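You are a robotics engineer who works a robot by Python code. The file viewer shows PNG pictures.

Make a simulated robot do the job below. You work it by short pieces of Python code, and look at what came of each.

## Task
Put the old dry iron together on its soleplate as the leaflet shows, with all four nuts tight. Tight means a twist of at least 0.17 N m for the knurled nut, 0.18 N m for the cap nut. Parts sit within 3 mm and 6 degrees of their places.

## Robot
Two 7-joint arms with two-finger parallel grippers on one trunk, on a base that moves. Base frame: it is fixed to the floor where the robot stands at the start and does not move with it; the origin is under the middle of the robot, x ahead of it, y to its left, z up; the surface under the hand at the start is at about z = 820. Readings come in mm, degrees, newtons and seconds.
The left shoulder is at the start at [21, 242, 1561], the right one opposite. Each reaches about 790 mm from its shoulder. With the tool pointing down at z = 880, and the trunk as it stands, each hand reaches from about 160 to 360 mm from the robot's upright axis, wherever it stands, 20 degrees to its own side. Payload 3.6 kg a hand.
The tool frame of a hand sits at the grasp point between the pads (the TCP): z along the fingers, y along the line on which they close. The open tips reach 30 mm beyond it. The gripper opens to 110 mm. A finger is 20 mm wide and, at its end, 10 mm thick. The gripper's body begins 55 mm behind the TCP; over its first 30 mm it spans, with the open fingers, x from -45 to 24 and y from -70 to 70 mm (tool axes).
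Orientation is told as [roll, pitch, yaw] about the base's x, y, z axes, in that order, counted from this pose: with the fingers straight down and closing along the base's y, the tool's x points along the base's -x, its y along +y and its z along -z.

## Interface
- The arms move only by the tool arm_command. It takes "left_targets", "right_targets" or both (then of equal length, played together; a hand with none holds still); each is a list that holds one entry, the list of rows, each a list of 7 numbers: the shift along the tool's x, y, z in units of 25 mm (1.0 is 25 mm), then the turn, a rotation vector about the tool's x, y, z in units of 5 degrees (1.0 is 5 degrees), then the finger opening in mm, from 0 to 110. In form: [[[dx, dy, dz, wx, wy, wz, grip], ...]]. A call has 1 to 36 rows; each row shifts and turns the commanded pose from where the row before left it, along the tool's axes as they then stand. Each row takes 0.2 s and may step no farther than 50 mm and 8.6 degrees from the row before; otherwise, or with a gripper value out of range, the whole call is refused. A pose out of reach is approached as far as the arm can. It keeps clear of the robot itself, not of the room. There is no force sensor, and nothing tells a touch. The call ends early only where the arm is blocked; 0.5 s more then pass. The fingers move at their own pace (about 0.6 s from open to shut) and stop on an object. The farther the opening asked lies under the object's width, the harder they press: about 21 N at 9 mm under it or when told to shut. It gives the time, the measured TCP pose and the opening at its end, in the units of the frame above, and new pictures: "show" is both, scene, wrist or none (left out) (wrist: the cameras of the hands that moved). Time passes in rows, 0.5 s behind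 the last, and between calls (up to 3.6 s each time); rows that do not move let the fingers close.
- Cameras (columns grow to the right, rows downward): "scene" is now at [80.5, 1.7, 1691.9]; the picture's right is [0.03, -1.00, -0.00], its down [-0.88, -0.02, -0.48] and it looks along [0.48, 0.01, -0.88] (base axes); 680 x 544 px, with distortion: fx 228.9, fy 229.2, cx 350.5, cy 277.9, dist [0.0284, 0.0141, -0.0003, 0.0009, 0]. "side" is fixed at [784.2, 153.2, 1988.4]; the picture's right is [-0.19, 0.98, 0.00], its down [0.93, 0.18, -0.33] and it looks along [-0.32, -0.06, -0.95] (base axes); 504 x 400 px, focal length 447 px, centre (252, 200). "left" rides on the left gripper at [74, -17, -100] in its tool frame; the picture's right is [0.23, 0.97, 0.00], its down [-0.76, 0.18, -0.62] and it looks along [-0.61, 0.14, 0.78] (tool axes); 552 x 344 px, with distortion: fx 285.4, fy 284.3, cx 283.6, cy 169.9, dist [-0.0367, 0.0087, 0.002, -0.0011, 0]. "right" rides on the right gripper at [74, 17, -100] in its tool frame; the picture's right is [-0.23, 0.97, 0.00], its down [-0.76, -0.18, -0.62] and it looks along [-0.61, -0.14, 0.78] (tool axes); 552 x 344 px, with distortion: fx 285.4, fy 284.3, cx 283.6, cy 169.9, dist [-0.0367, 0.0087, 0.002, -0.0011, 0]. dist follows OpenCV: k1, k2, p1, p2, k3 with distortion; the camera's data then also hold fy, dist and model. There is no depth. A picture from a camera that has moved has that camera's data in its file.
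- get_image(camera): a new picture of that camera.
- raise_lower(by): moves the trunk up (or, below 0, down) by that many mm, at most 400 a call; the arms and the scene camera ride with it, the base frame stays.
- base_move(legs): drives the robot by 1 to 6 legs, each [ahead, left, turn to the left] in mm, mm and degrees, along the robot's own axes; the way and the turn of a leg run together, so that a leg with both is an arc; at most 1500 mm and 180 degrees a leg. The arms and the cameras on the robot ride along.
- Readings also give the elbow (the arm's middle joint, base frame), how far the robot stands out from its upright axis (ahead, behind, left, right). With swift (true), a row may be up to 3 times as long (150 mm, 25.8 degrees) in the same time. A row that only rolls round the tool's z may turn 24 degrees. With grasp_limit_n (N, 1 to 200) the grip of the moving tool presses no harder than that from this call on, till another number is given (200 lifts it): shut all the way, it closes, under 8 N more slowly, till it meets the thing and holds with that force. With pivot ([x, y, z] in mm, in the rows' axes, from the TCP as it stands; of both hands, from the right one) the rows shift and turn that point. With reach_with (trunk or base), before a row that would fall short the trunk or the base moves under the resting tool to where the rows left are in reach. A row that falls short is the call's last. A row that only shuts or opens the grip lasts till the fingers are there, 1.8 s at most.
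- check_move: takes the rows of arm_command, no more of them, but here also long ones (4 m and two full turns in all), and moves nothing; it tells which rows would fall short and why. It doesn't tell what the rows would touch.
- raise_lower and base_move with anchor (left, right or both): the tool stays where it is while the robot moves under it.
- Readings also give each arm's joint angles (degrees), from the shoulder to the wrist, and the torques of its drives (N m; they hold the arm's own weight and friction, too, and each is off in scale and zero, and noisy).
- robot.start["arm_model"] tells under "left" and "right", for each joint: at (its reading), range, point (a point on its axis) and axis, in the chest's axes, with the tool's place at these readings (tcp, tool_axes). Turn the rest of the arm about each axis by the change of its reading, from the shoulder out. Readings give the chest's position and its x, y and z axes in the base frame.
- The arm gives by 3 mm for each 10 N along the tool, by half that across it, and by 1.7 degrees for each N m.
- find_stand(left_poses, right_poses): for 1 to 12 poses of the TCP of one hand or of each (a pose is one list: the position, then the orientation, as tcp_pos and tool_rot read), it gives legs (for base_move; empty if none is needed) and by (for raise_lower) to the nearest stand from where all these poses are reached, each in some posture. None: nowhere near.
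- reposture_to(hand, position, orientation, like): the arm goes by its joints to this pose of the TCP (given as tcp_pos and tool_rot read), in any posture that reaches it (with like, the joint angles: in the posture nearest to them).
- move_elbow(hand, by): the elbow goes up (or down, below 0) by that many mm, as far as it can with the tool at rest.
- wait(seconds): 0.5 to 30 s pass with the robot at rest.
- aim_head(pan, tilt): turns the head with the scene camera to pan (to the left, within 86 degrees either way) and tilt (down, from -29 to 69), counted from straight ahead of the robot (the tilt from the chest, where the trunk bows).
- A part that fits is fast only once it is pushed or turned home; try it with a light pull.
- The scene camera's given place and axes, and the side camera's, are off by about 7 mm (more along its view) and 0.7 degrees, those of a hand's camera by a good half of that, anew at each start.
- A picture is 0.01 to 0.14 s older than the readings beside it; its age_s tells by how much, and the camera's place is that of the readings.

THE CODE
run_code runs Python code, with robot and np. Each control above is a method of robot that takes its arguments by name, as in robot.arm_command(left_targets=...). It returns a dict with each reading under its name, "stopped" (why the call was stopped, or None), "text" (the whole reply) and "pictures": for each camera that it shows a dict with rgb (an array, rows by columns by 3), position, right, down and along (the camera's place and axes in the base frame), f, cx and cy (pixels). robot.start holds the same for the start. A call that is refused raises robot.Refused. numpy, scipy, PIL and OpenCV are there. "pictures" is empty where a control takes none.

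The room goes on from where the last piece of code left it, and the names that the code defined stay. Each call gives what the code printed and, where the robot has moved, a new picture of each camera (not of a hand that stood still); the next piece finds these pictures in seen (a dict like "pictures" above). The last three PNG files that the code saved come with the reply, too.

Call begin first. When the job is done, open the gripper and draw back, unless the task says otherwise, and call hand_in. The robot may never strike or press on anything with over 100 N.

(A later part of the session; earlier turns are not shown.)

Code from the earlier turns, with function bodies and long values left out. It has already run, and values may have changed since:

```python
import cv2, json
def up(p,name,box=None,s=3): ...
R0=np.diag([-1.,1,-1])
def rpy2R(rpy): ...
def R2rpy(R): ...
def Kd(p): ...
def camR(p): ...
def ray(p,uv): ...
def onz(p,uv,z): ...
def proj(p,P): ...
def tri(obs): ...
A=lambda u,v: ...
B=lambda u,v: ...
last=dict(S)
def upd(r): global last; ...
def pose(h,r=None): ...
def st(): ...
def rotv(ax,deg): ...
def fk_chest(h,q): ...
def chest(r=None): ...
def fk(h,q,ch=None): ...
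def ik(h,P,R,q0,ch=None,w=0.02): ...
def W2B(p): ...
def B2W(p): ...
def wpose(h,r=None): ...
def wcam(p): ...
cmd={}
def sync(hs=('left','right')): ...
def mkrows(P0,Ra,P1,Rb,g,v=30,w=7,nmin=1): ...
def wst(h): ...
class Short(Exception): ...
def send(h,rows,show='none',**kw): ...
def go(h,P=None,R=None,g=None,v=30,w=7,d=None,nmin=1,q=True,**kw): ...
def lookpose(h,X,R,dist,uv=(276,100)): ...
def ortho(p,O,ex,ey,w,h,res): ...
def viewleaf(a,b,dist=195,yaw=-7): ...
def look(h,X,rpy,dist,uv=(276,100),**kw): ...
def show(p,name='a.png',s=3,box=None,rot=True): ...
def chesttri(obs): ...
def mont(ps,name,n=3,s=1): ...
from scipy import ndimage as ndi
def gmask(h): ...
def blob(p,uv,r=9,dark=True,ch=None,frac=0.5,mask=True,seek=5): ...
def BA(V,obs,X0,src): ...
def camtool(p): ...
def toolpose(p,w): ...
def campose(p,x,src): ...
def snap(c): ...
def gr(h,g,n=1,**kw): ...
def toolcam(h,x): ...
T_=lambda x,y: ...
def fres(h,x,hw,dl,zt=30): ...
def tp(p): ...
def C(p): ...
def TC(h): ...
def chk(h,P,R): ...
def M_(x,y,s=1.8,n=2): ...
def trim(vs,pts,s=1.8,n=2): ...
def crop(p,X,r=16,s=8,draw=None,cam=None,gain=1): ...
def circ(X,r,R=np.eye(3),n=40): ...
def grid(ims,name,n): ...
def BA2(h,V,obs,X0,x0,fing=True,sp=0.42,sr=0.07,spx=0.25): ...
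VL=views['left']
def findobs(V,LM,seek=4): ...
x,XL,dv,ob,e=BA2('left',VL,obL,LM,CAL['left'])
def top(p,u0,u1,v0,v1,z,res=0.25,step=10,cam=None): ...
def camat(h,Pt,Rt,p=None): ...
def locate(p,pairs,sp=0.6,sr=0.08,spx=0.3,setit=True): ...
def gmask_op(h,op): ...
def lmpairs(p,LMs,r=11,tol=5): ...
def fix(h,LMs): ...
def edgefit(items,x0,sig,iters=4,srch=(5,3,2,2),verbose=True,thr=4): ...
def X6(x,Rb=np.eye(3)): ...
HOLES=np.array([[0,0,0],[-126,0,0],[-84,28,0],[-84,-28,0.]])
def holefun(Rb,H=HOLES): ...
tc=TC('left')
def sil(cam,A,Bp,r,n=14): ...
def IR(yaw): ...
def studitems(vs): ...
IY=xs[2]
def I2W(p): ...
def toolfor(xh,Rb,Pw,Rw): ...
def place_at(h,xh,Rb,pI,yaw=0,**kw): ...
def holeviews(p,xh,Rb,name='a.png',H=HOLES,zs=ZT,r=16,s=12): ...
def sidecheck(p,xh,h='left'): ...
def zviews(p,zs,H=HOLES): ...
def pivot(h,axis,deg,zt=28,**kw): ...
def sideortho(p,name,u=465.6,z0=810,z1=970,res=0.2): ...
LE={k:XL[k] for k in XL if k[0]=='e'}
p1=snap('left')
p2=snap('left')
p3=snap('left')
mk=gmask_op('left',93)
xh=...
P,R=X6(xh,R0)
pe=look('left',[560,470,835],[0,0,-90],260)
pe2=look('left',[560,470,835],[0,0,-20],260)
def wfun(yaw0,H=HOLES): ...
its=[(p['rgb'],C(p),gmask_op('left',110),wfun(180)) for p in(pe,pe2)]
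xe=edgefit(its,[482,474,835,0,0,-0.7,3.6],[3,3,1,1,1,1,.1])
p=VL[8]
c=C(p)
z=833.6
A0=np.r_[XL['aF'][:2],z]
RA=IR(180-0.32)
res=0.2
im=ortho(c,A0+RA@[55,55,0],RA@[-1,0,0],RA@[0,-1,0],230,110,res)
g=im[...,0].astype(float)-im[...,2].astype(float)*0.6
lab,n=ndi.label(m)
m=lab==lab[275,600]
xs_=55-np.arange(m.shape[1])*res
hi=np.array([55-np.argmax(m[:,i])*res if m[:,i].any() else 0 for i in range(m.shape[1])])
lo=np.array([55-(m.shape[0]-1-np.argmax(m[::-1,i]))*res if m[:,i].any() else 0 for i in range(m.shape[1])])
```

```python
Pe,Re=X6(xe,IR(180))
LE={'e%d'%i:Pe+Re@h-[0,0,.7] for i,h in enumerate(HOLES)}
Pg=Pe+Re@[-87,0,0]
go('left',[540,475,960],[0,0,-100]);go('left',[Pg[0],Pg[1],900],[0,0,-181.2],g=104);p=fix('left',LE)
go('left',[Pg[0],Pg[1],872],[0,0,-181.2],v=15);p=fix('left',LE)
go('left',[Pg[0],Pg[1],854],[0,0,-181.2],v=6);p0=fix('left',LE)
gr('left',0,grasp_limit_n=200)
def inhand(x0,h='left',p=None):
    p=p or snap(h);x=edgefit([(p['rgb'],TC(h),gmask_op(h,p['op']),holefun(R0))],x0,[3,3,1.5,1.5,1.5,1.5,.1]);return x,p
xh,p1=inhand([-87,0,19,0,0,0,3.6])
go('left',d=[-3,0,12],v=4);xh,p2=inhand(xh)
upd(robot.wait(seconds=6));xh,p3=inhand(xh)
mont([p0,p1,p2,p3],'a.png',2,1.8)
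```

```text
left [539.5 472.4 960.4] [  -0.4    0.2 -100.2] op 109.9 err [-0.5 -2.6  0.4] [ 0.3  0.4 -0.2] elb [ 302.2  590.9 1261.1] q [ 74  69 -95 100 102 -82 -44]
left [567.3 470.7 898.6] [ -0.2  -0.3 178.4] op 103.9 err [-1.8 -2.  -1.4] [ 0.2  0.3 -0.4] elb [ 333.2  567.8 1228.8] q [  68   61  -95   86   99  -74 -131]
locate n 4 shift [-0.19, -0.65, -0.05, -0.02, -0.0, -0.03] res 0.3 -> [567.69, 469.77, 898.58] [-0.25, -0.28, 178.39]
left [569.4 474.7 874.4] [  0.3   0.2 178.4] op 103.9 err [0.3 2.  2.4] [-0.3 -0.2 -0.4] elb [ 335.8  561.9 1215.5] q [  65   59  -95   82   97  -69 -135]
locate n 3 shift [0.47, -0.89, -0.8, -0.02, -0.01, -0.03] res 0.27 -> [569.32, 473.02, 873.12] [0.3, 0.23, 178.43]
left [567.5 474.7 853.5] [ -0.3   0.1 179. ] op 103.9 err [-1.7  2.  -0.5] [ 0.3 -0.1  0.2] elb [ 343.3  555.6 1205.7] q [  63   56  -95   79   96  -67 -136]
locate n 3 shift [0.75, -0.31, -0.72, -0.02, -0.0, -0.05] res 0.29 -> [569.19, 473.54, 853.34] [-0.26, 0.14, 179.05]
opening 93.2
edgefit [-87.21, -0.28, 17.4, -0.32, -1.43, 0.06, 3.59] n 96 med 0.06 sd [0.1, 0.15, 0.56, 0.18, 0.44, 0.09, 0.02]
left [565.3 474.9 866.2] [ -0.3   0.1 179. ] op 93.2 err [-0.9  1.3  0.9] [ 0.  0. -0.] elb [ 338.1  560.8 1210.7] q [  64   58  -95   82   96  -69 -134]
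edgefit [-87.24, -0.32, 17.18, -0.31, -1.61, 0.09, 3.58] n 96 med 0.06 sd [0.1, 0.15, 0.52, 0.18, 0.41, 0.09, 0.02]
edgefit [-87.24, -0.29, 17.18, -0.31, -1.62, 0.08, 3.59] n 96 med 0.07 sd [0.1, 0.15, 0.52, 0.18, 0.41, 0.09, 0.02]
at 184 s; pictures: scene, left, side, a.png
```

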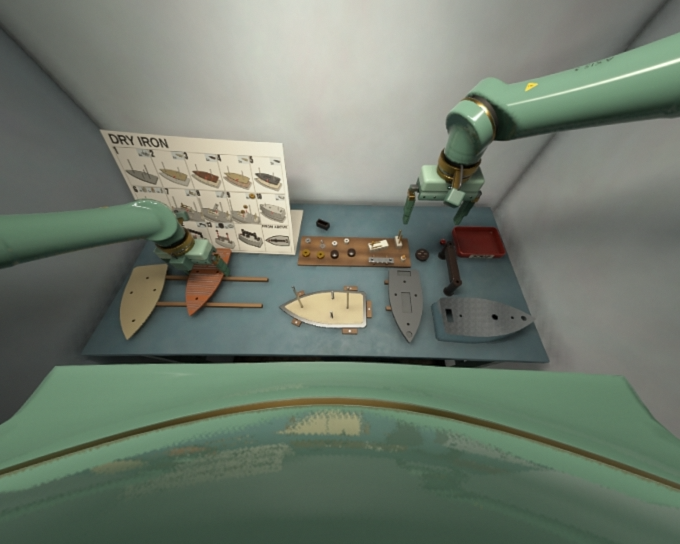

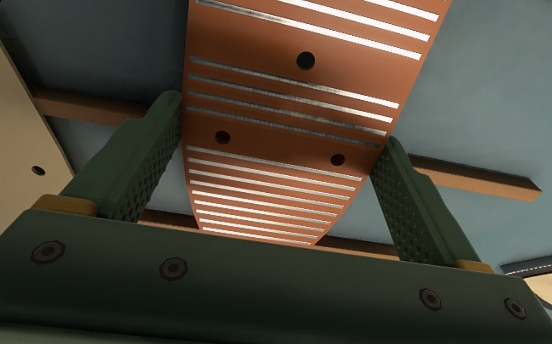

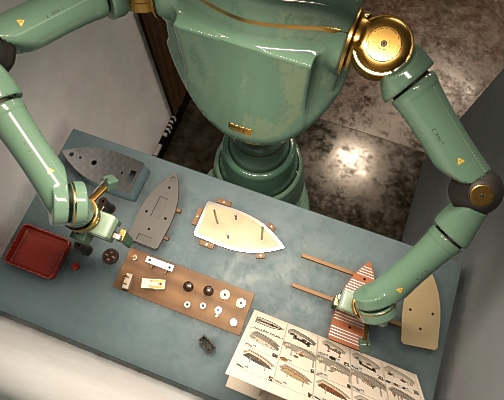

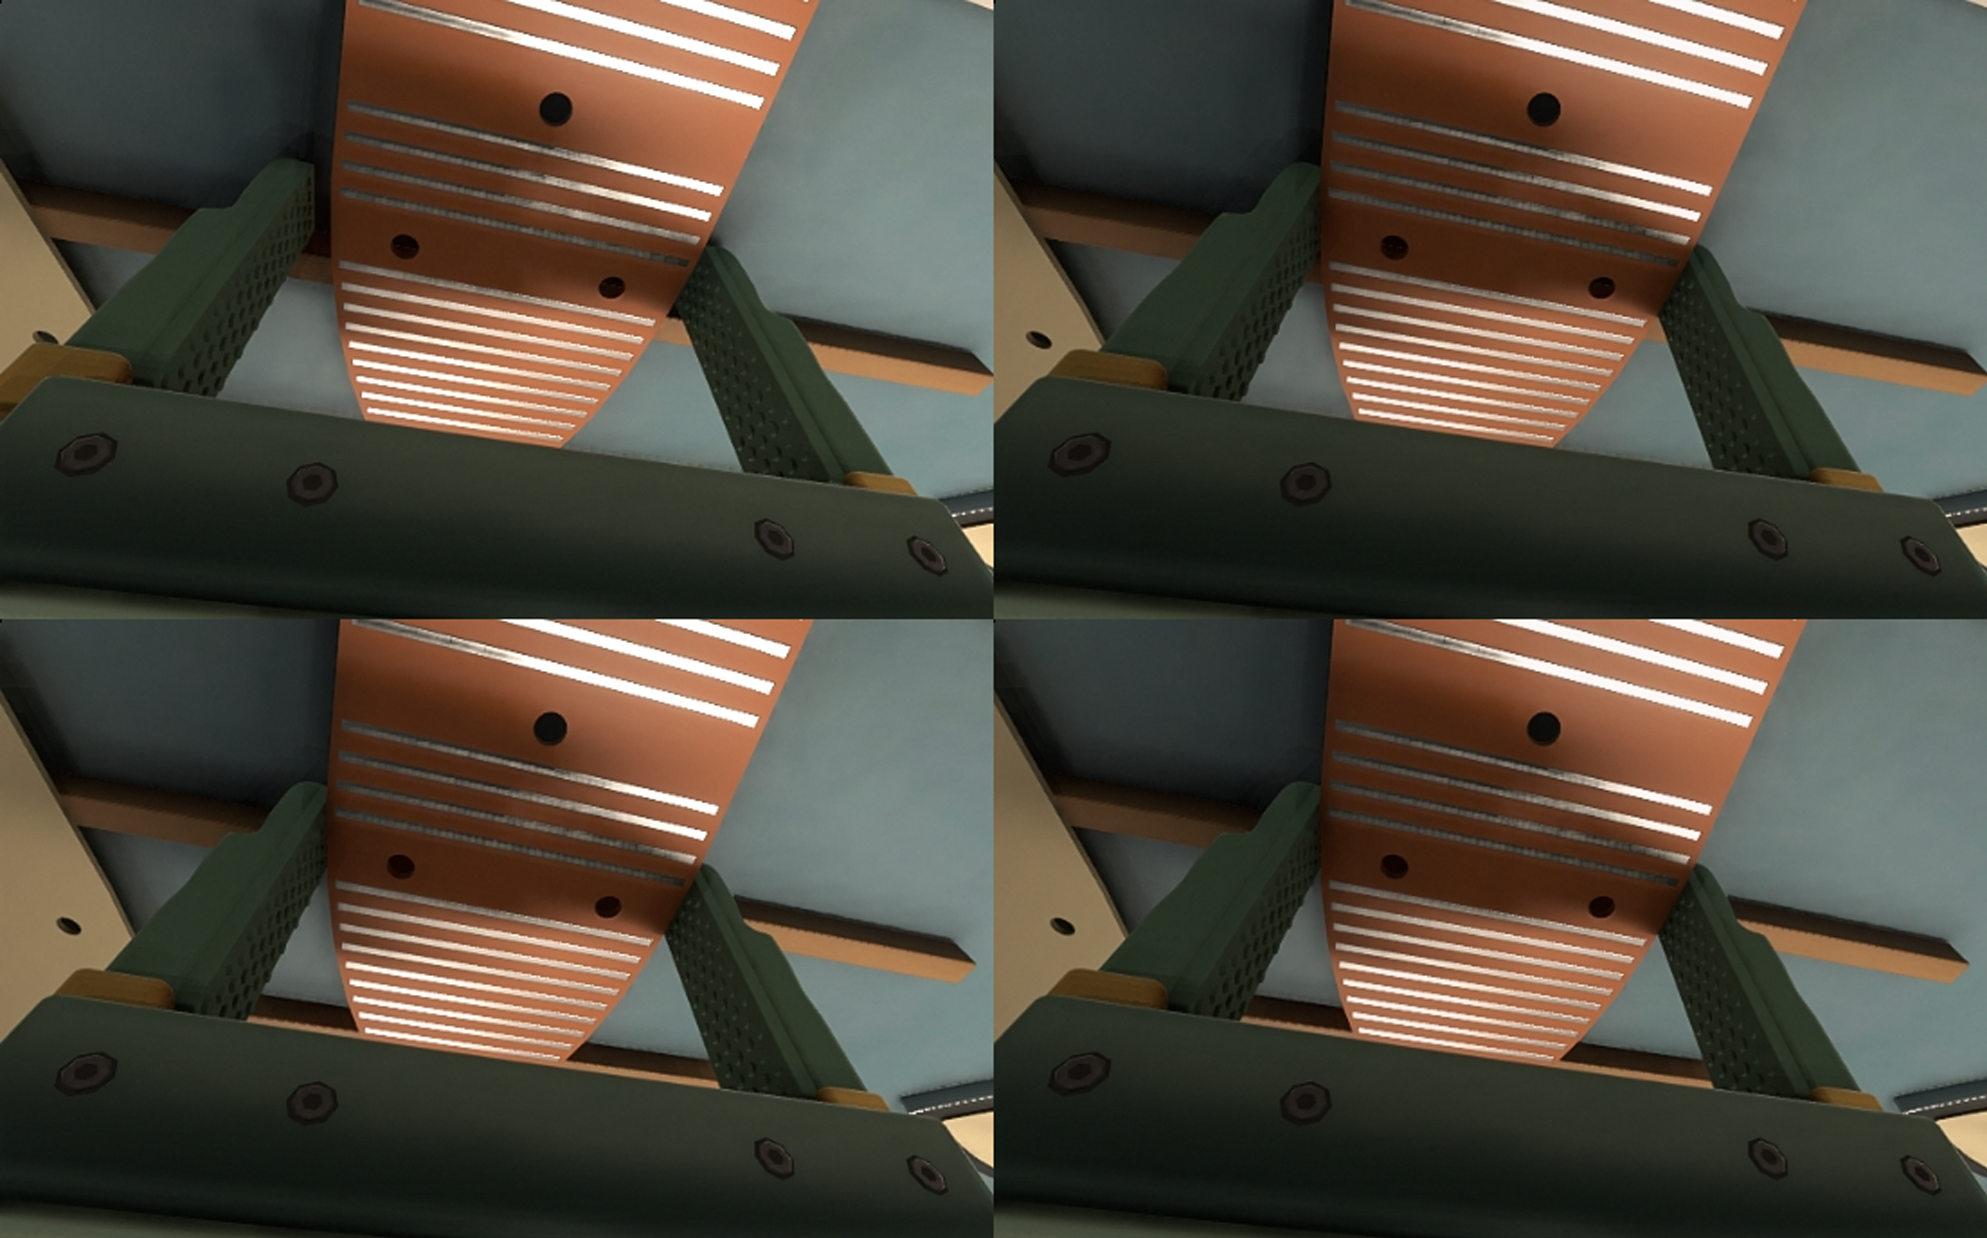

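```python
go('left',d=[-55,0,2],v=8);xh,p1=inhand(xh)
for i in range(3):
    go('left',d=[0,0,20],v=20,q=False);go('left',d=[0,0,-20],v=20,q=False)
xh,p2=inhand(xh);print(last['left_opening'],last['left_joint torques'])
```

```text
left [510.4 475.7 868. ] [ -0.3   0.1 179.2] op 93.2 err [-0.8  2.2  0.7] [0.  0.  0.2] elb [ 299.8  583.2 1223.5] q [  61   66  -96   95   90  -67 -128]
edgefit [-87.26, -0.32, 17.25, -0.24, -1.61, 0.09, 3.59] n 93 med 0.06 sd [0.12, 0.19, 0.56, 0.2, 0.47, 0.11, 0.03]
edgefit [-87.26, -0.32, 17.17, -0.23, -1.67, 0.09, 3.59] n 93 med 0.08 sd [0.12, 0.19, 0.57, 0.2, 0.47, 0.11, 0.03]
93.2 [10.09, 5.4, 7.04, 1.44, -0.12, 0.03, 0.04]
at 190 s; pictures: scene, left, side
```

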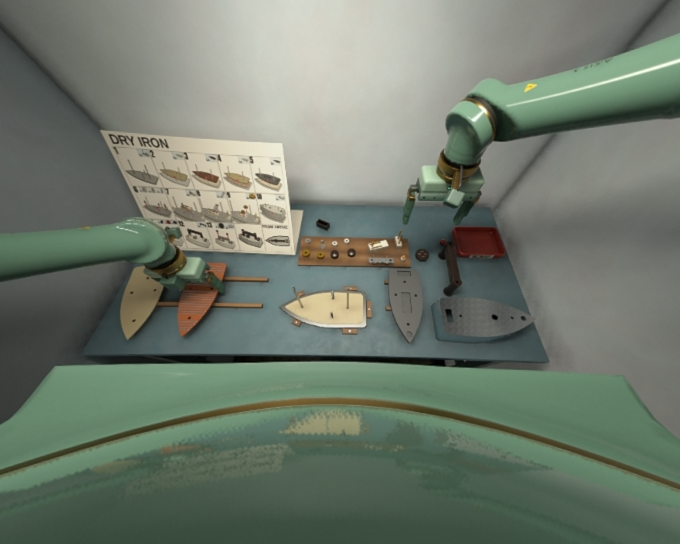

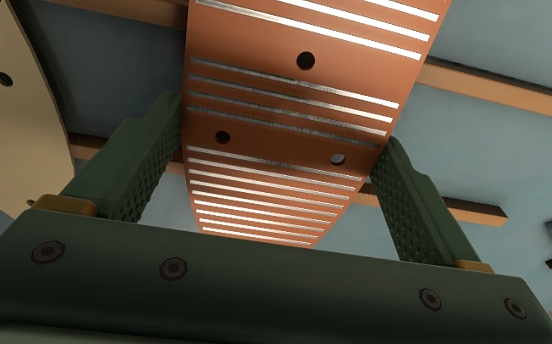

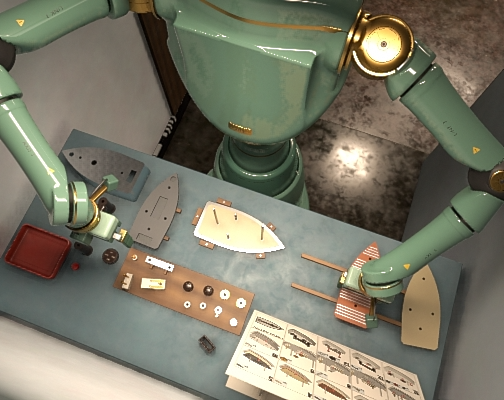

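```python
go('left',d=[0,-40,40],v=10);xh,p=inhand(xh)
go('left',[500,380,1000],v=10);xh2,p=inhand(xh)
assert np.abs(xh2-xh)[:3].max()<1.5 and last['left_opening']>92
P,R=toolfor(xh,R0,I2W([0,0,981]),IR(IY));print(P,R2rpy(R),chk('left',P,R)['text'])
go('left',P,R,v=12,w=4.5);xh2,p=inhand(xh)
assert np.abs(xh2-xh)[:3].max()<1.5
cmd['left']=tp(p)
place_at('left',xh,R0,[0,0,965],v=5)
p=snap('left');holeviews(p,xh,R0)
```

```text
left [513.2 435.  908.9] [ -0.2   0.  179.1] op 93.2 err [2.  1.5 1.6] [-0.1  0.1  0.1] elb [ 306.8  587.6 1238. ] q [  67   66  -96  104   91  -75 -117]
edgefit [-87.35, -0.37, 16.84, -0.26, -1.97, 0.14, 3.61] n 86 med 0.08 sd [0.13, 0.21, 0.64, 0.22, 0.53, 0.13, 0.03]
left [ 500.1  381.1 1002.4] [ -0.3   0.1 179.2] op 93.2 err [0.1 1.1 2.4] [0.  0.  0.2] elb [ 315.7  589.1 1266.5] q [ 77  68 -94 120 102 -92 -99]
edgefit [-87.07, -0.13, 20.48, -0.31, -0.33, -0.07, 3.2] n 96 med 0.39 sd [0.15, 0.2, 0.77, 0.36, 0.57, 0.13, 0.04]
Traceback (most recent call last):
  File "code46", line 4, in <module>
    assert np.abs(xh2-xh)[:3].max()<1.5 and last['left_opening']>92
           ^^^^^^^^^^^^^^^^^^^^^^^^^^^^^^^^^^^^^^^^^^^^^^^^^^^^^^^^
AssertionError
at 194 s; pictures: scene, left, side
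```

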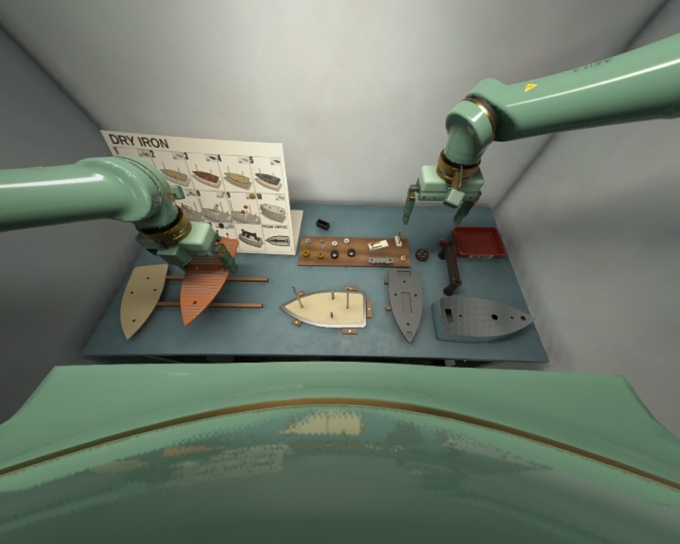

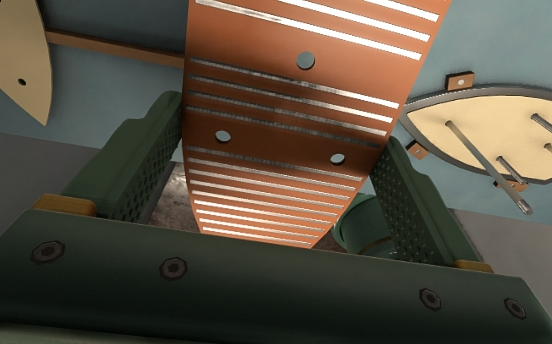

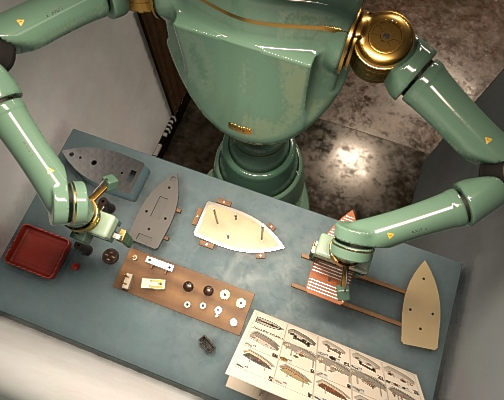

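```python
xh=np.array([-87.26,-0.32,17.2,-0.25,-1.62,0.09,3.59]);pref=p2
def cmpv(p,pref,name='a.png',box=(160,20,440,255),s=3.5):
    a=cv2.cvtColor(pref['rgb'],cv2.COLOR_RGB2GRAY);e=cv2.Canny(cv2.resize(a[box[1]:box[3],box[0]:box[2]],None,fx=s,fy=s,interpolation=cv2.INTER_CUBIC),12,30)
    b=cv2.resize(p['rgb'][box[1]:box[3],box[0]:box[2]],None,fx=s,fy=s,interpolation=cv2.INTER_CUBIC);b[e>0]=(0,255,0);up(b,name,None,1)
cmpv(p,pref)
```

```text
at 194 s; pictures: a.png
```

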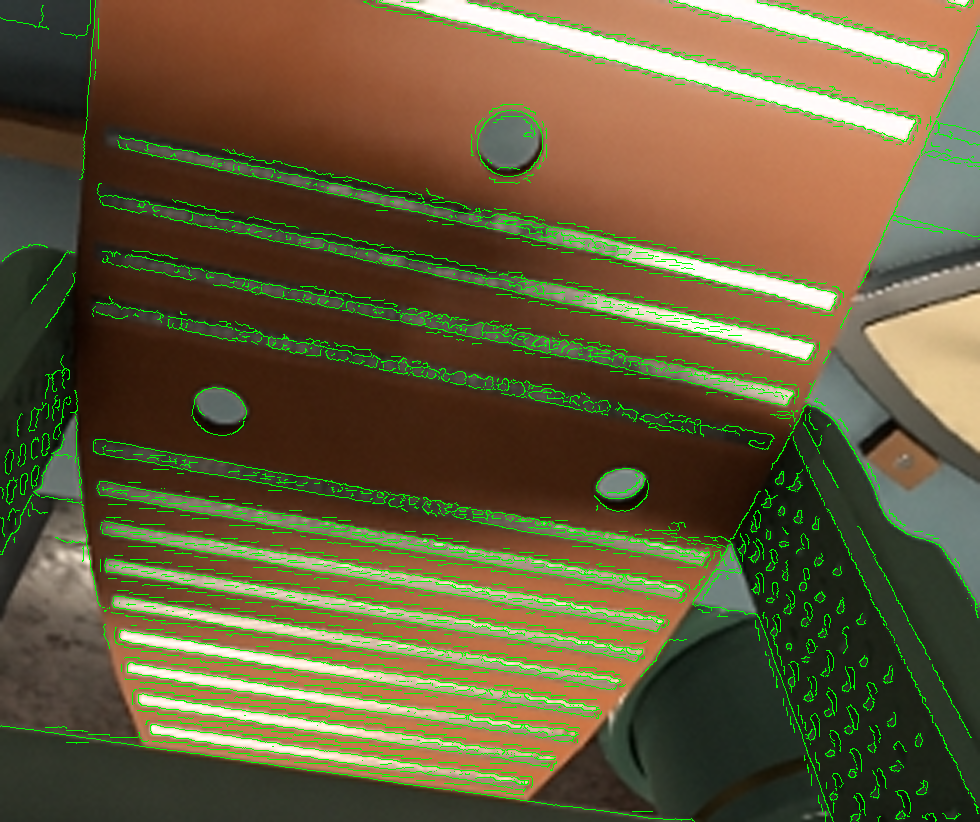

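```python
ox=np.array([40,30,20,10,0,-10,-20,-30,-40,-55,-60,-65,-70,-75,-80,-85,-90,-95,-100,-105,-110,-115,-120,-135,-140,-145,-150,-155,-160.])
hw=np.array([(hi[int((55-x_)/res)]-lo[int((55-x_)/res)])/2 for x_ in ox])
pf=np.polyfit(ox[ox>=-96],hw[ox>=-96],3);pr_=np.polyfit(ox[ox<=-100],hw[ox<=-100],1)
def HW(x): return np.where(x>-97,np.polyval(pf,x),np.polyval(pr_,x))
print((HW(ox)-hw).round(2).tolist())
def platefun(Rb,holes=True):
    xo=np.arange(-158,30,2.5)
    def fun(x):
        P,R=X6(x,Rb);o=[(circ(P+R@h,x[6],R,32)[:-1],None) for h in HOLES] if holes else []
        for sgn in(1,-1):o.append((P+np.c_[xo,sgn*(HW(xo)+x[7]),0*xo]@R.T,None))
        return o
    return fun
def inhand2(x0,ps,h='left',holes=True):
    return edgefit([(p['rgb'],TC(h),gmask_op(h,p['op']),platefun(R0,holes)) for p in ps],np.r_[x0[:7],x0[7] if len(x0)>7 else 0],[3,3,1.5,1.5,1.5,1.5,.05,.3],srch=(3,2,1.5,1.5))
xh=inhand2(xh,[p1,p2,p3]);inhand2(xh,[p])
P,R=toolfor(xh,R0,I2W([0,0,981]),IR(IY));print(P,R2rpy(R),chk('left',P,R)['text'])
go('left',P,R,v=12,w=4.5);p=snap('left');inhand2(xh,[p])
cmd['left']=tp(p)
place_at('left',xh,R0,[0,0,966],v=5)
p=snap('left');holeviews(p,xh,R0)
```

```text
[-0.09, 0.17, -0.11, 0.09, 0.0, -0.07, 0.02, -0.12, 0.14, -0.15, 0.06, 0.06, -0.04, -0.04, 0.06, 0.06, 0.07, -0.11, 0.03, -0.01, -0.04, 0.02, -0.02, -0.02, 0.04, 0.1, -0.13, 0.03, -0.0]
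edgefit [-87.23, -0.26, 17.33, -0.39, -1.51, 0.06, 3.59, 0.24] n 514 med 0.09 sd [0.05, 0.05, 0.09, 0.06, 0.05, 0.02, 0.01, 0.04]
edgefit [-87.23, -0.4, 18.2, -0.97, -1.83, 0.14, 3.21, 0.77] n 175 med 0.2 sd [0.1, 0.1, 0.22, 0.16, 0.1, 0.05, 0.04, 0.11]
[ 465.1  108.5 1000.6] [-0.4  1.5 89.8] every row is in reach
left [ 467.3  109.6 1001.9] [-0.2  1.8 90.2] op 93.2 err [2.1 1.1 1.3] [-0.3  0.2  0.4] elb [ 459.9  403.7 1220. ] q [  77   23  -95  116  102 -102 -144]
edgefit [-87.2, -0.25, 17.44, -0.48, -1.44, 0.05, 3.6, 0.2] n 167 med 0.09 sd [0.08, 0.09, 0.17, 0.12, 0.09, 0.04, 0.03, 0.08]
left [465.3 108.  986.1] [-0.2  1.3 89.6] op 93.2 err [ 0.2 -0.5  0.5] [ 0.2  0.2 -0.2] elb [ 453.9  400.3 1211.3] q [  75   22  -96  114  100 -101 -145]
hole-stud [0.53, -0.27, 7.73]
hole-stud [0.1, -0.27, 7.35]
hole-stud [0.24, -0.17, 91.58]
hole-stud [0.24, -0.37, 91.39]
at 200 s; pictures: scene, left, side, a.png
```

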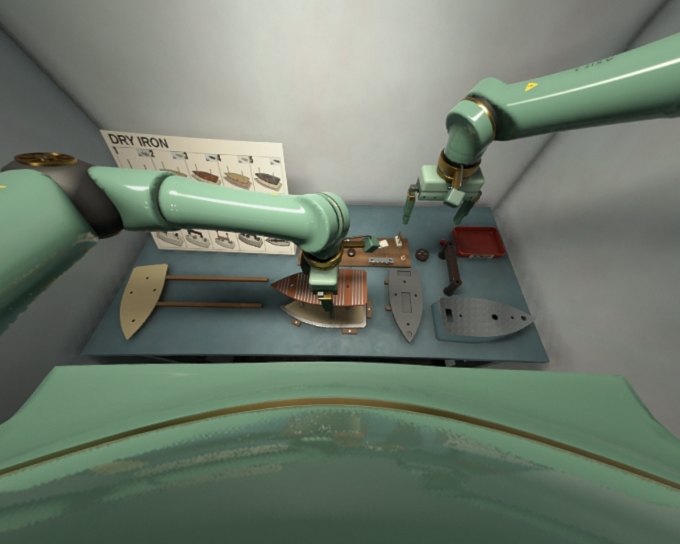

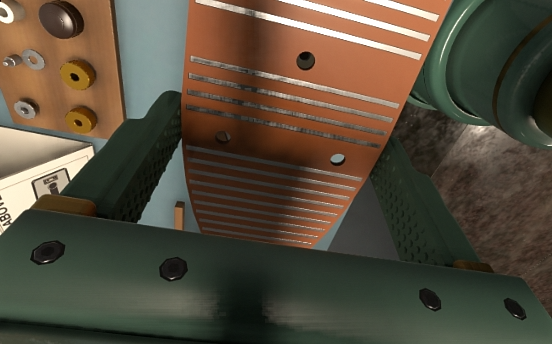

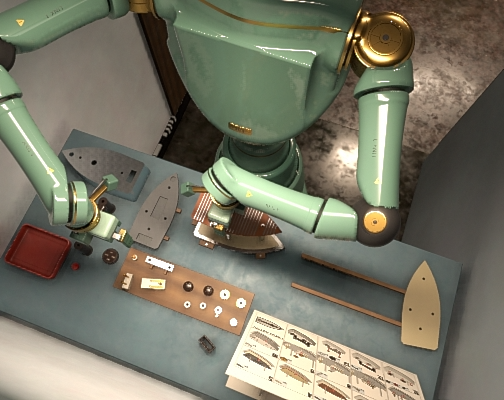

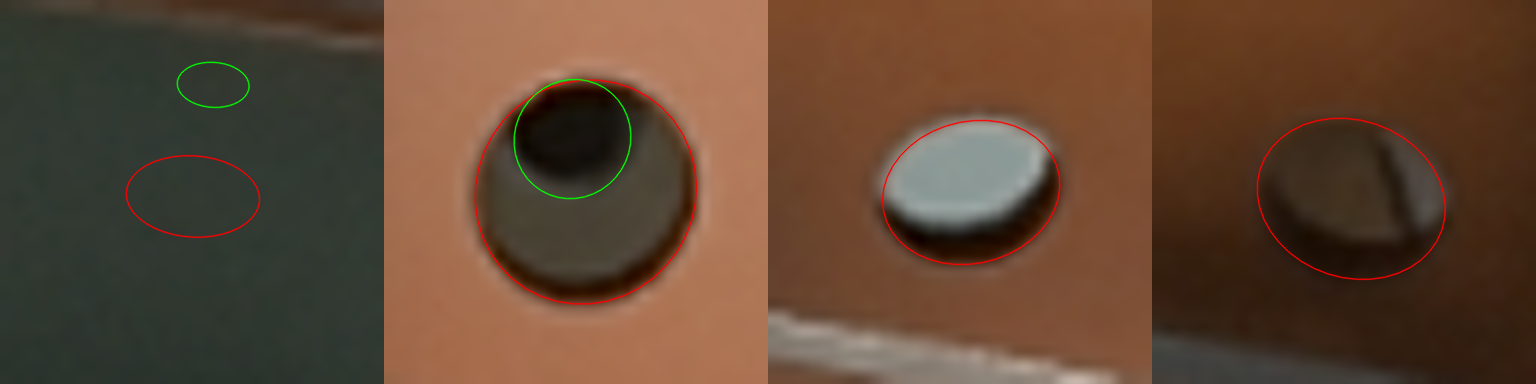

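```python
cmd['left']=(tp(p)[0]+[0,0.45,0],tp(p)[1])
place_at('left',xh,R0,[0,0,962],v=3);p=snap('left');holeviews(p,xh,R0,'a.png')
place_at('left',xh,R0,[0,0,955],v=2);p=snap('left');holeviews(p,xh,R0,'b.png');inhand2(xh,[p],holes=False)
cmpv(p,pref,'c.png')
```

```text
left [465.4 107.9 982.2] [-0.6  1.3 89.5] op 93.2 err [ 0.3 -0.7  0.6] [ 0.2 -0.2 -0.3] elb [ 457.   401.1 1208.1] q [  74   22  -96  114   99 -101 -145]
hole-stud [0.45, -0.66, 5.29]
hole-stud [-0.12, -0.65, 4.81]
hole-stud [0.07, -0.52, 88.85]
hole-stud [0.07, -0.78, 89.1]
left [463.5 109.3 975.9] [-0.6  1.3 89.5] op 93.2 err [-1.7  0.8  1.3] [ 0.2 -0.2 -0.3] elb [ 456.2  401.9 1205.4] q [  74   22  -97  114   98 -101 -145]
hole-stud [-0.38, 0.17, -1.29]
hole-stud [-0.81, 0.17, -1.73]
hole-stud [-0.67, 0.27, 82.32]
hole-stud [-0.67, 0.07, 82.51]
edgefit [-87.29, -0.19, 17.43, -0.19, -1.42, 0.06, 3.59, 0.17] n 74 med 0.08 sd [1.21, 0.62, 0.83, 1.29, 0.39, 0.13, 0.05, 0.28]
at 202 s; pictures: scene, left, side, a.png, b.png, c.png
```

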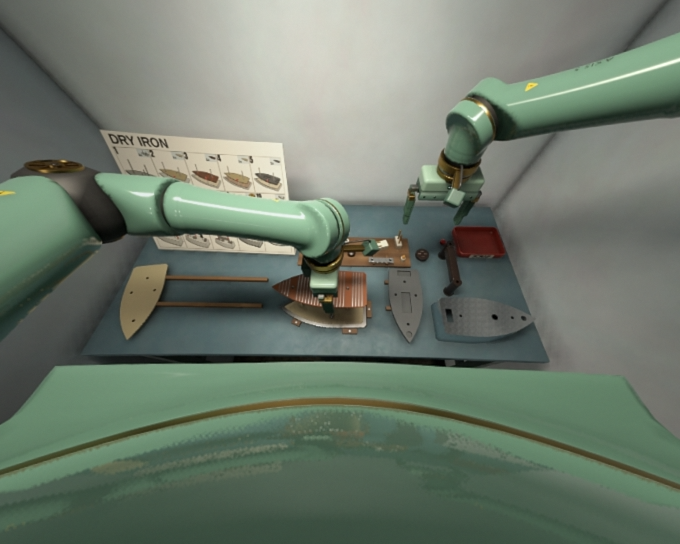

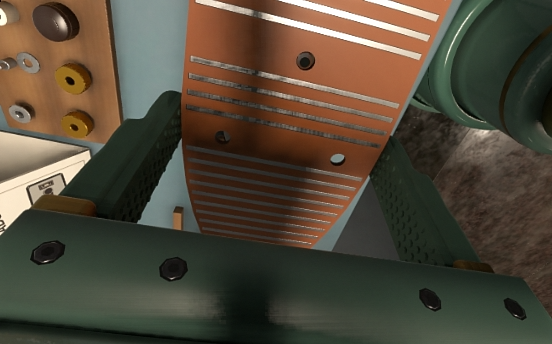

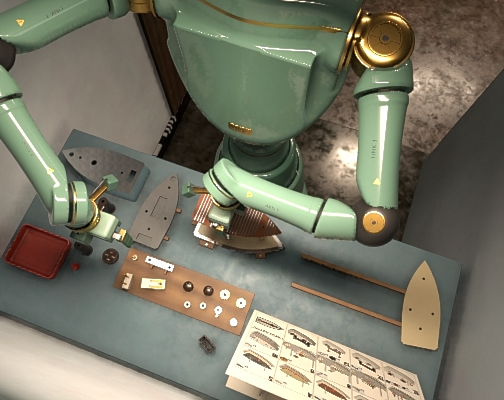

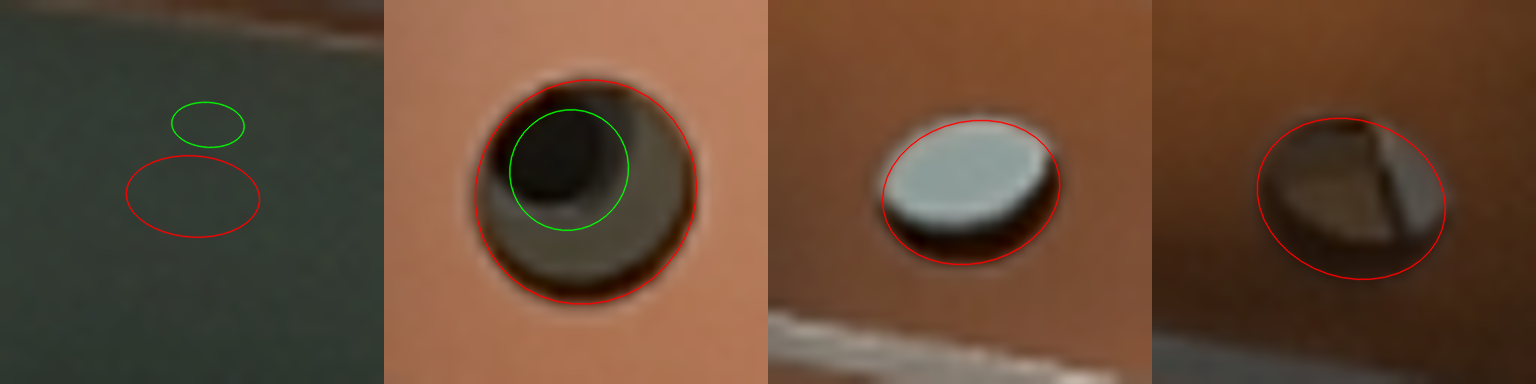

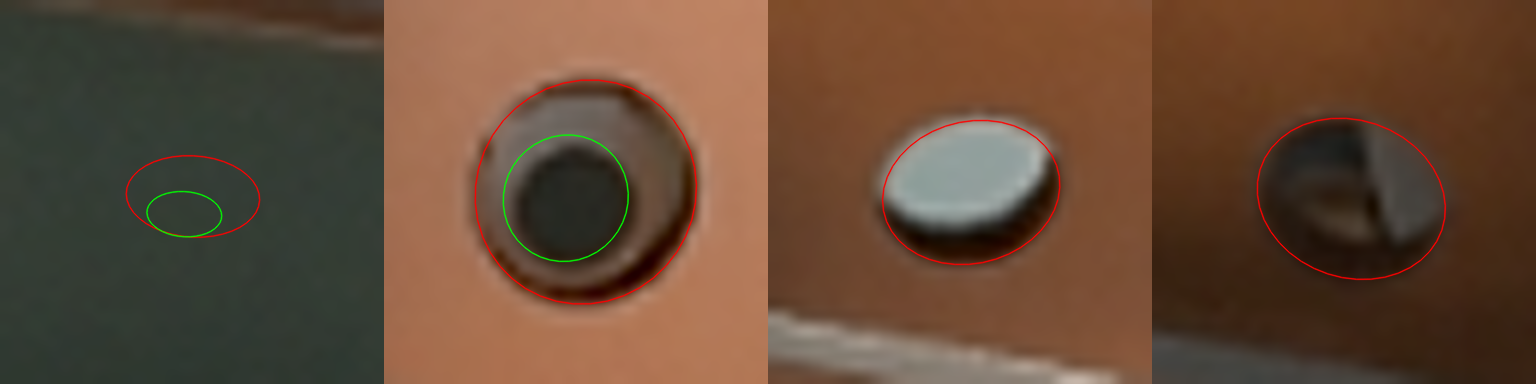

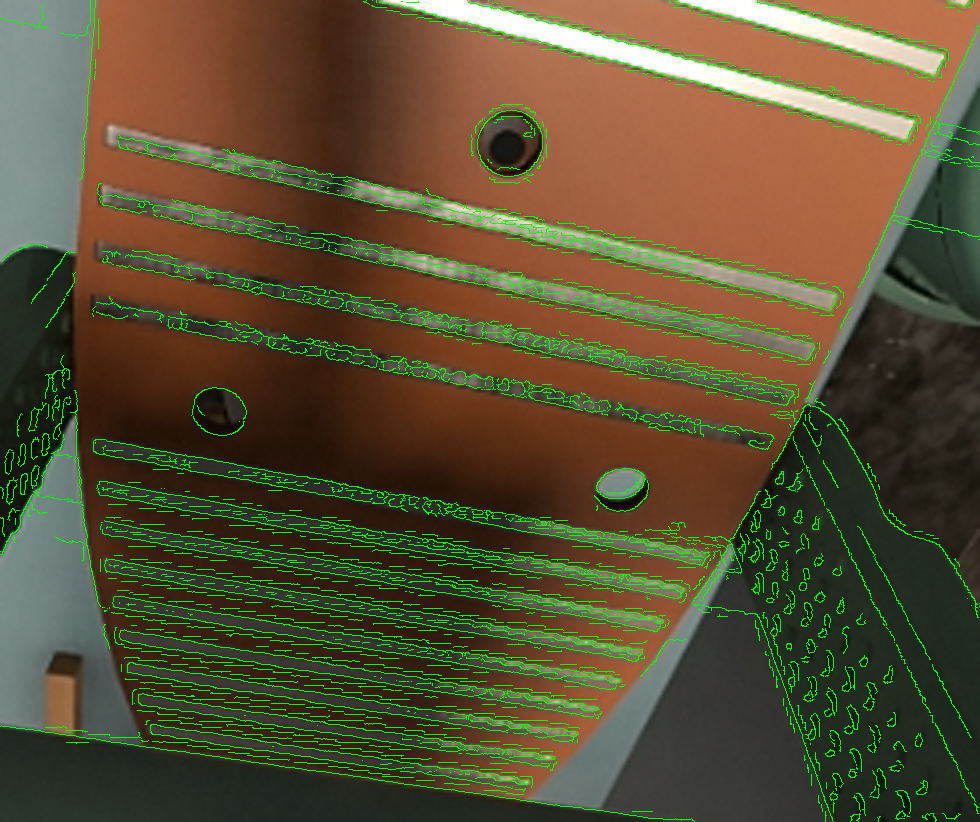

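```python
def descend(h,xh,Rb,zs,gain=0.5,v=5,holes=False,lim=1.5):
    ps=[]
    for z in zs:
        place_at(h,xh,Rb,[0,0,z],v=v,q=False);p=snap(h);ps.append(p)
        e=tp(p)[0]-cmd[h][0];print('z',z,'err',e.round(2).tolist(),'op',p['op'],end=' ')
        x2=inhand2(xh,[p],h,holes)
        if abs(x2[4]-xh[4])>lim or abs(x2[2]-xh[2])>3: print('MOVED');break
        cmd[h]=(cmd[h][0]+gain*e*[1,1,0],cmd[h][1])
    return ps
cmd['left']=(cmd['left'][0]+[-0.6,0,0],cmd['left'][1])
ps=descend('left',xh,R0,[942,925,908,892,880])
holeviews(ps[-1],xh,R0,'b.png');cmpv(ps[-1],pref,'c.png')
```

```text
z 942 err [-1.46, -0.41, 0.53] op 93.2 edgefit [-87.67, -0.29, 17.44, -0.43, -1.46, 0.07, 3.59, 0.17] n 76 med 0.07 sd [1.16, 0.62, 0.81, 1.26, 0.37, 0.13, 0.05, 0.28]
z 925 err [1.41, -0.24, 2.03] op 93.2 edgefit [-87.54, -0.24, 17.26, -0.33, -1.57, 0.07, 3.59, 0.19] n 76 med 0.07 sd [1.15, 0.62, 0.8, 1.27, 0.37, 0.13, 0.05, 0.28]
z 908 err [1.42, -0.6, 1.4] op 93.2 edgefit [-88.17, -0.1, 16.91, -0.3, -1.8, -0.01, 3.59, 0.22] n 78 med 0.06 sd [1.17, 0.62, 0.81, 1.27, 0.37, 0.13, 0.05, 0.27]
z 892 err [0.46, -1.14, 1.16] op 93.2 edgefit [-88.14, -0.1, 16.76, -0.29, -1.9, -0.01, 3.59, 0.23] n 78 med 0.07 sd [1.19, 0.62, 0.82, 1.27, 0.38, 0.13, 0.05, 0.28]
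z 880 err [0.97, 1.71, 1.22] op 93.2 edgefit [-88.21, -0.08, 16.79, -0.27, -1.88, -0.02, 3.59, 0.23] n 78 med 0.08 sd [1.19, 0.62, 0.83, 1.27, 0.38, 0.13, 0.05, 0.28]
hole-stud [1.37, 1.7, -76.8]
hole-stud [0.87, 1.7, -76.77]
hole-stud [1.04, 1.81, 7.13]
hole-stud [1.04, 1.59, 7.31]
at 208 s; pictures: scene, left, side, b.png, c.png
```

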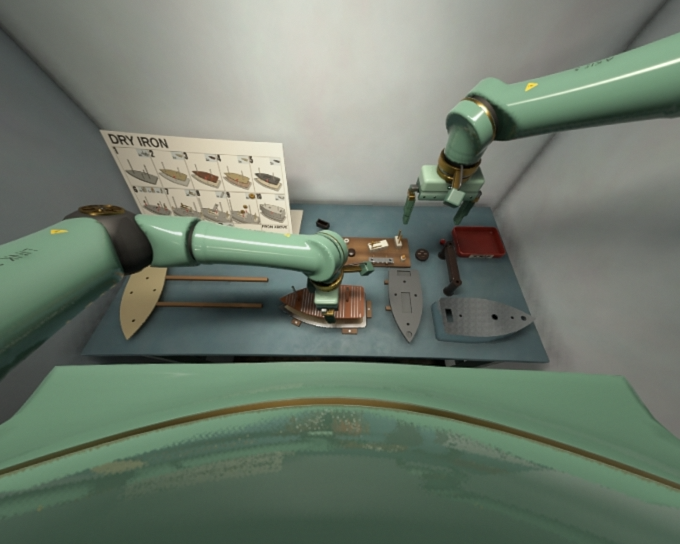

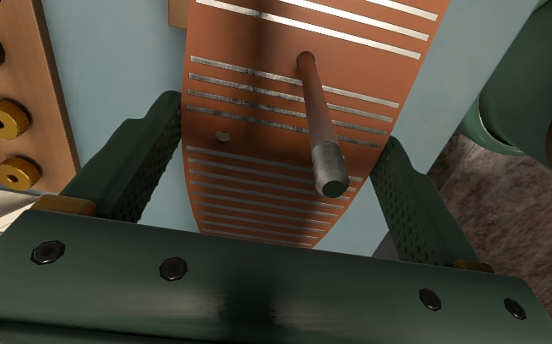

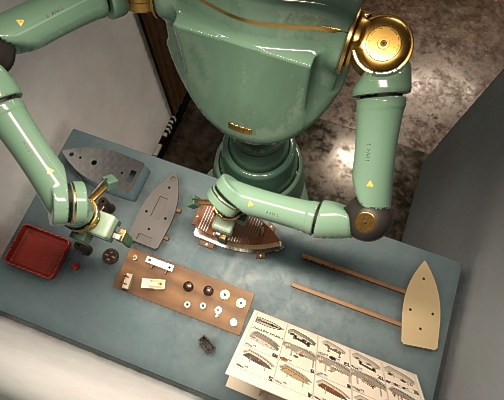

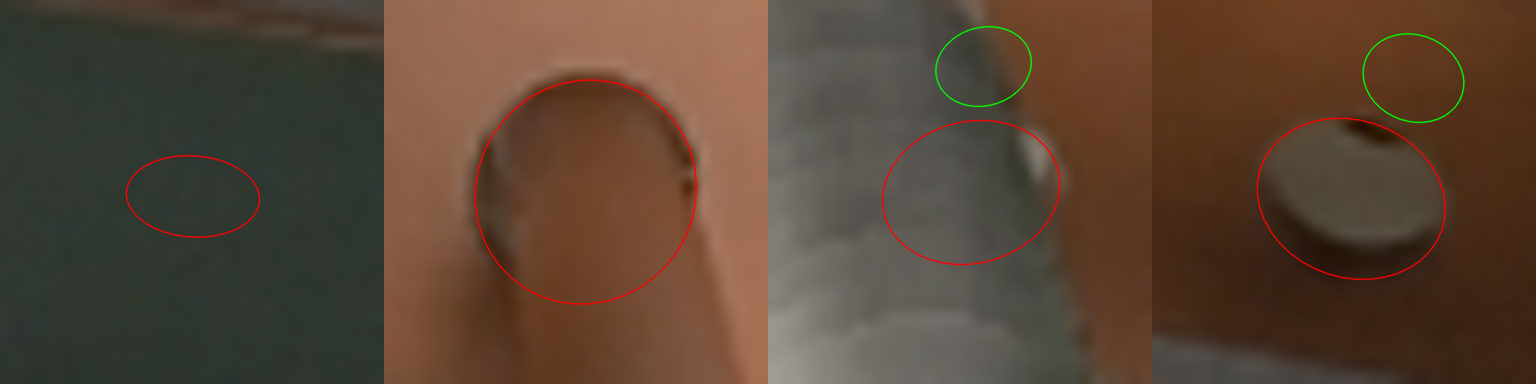

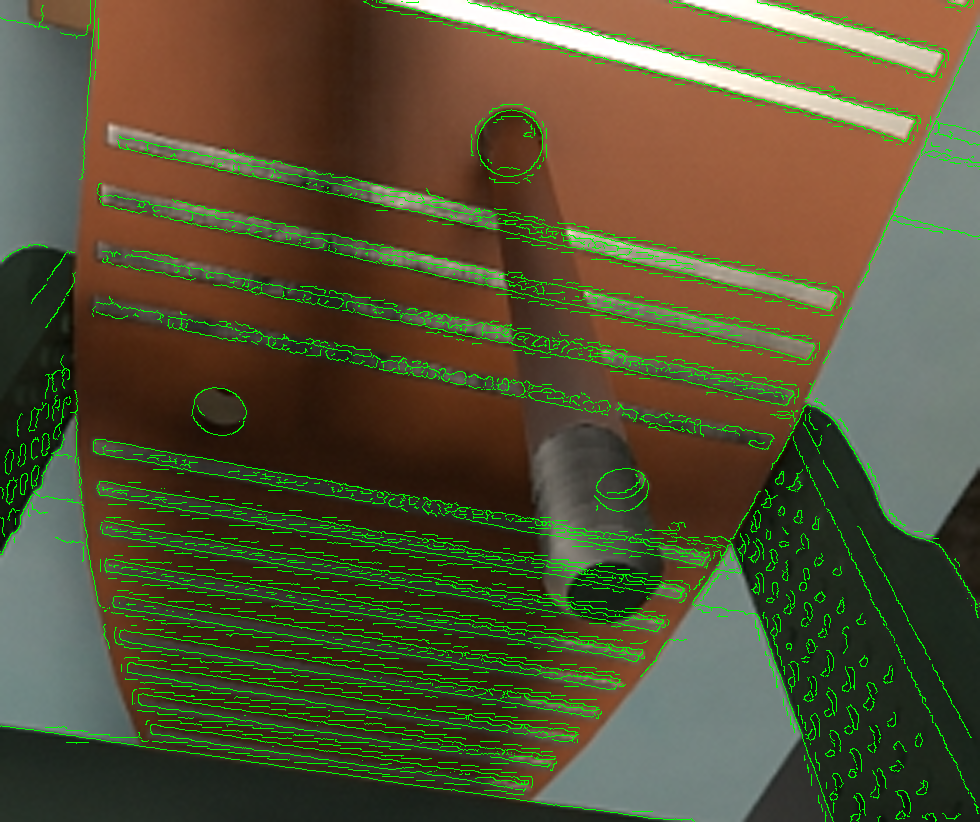

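```python
ps=descend('left',xh,R0,[871,862,850,839],gain=0.35,v=4)
wst('left');mont(ps,'a.png',2,1.8)
```

```text
z 871 err [-0.95, 0.54, 0.44] op 93.2 edgefit [-91.41, -7.37, 19.68, -15.13, -0.39, 1.24, 3.59, 0.07] n 71 med 0.23 sd [2.16, 1.26, 1.42, 2.58, 0.56, 0.19, 0.05, 0.4]
z 862 err [-0.37, 0.59, 1.54] op 93.2 edgefit [-87.95, -0.22, 16.82, -0.24, -1.87, 0.06, 3.59, 0.23] n 70 med 0.11 sd [1.24, 0.63, 0.84, 1.31, 0.39, 0.14, 0.05, 0.28]
z 850 err [-0.76, -0.92, -0.32] op 93.2 edgefit [-87.52, -0.35, 16.47, -0.45, -2.08, 0.09, 3.59, 0.25] n 64 med 0.1 sd [1.34, 0.63, 0.88, 1.31, 0.41, 0.14, 0.05, 0.28]
z 839 err [0.34, -0.07, 1.47] op 93.2 edgefit [-89.02, -0.02, 16.3, -1.13, -2.15, -0.16, 3.59, 0.3] n 64 med 0.11 sd [1.47, 0.74, 0.94, 1.57, 0.42, 0.15, 0.05, 0.3]
left [464.2 109.7 860.1] [-0.8  1.3 89.5] op 93.2 err [-1.   1.2  1.5] [ 0.2 -0.4 -0.3] elb [ 425.5  388.2 1133.5] q [  60   19 -100   99   80  -89 -157]
at 212 s; pictures: scene, left, side, a.png
```

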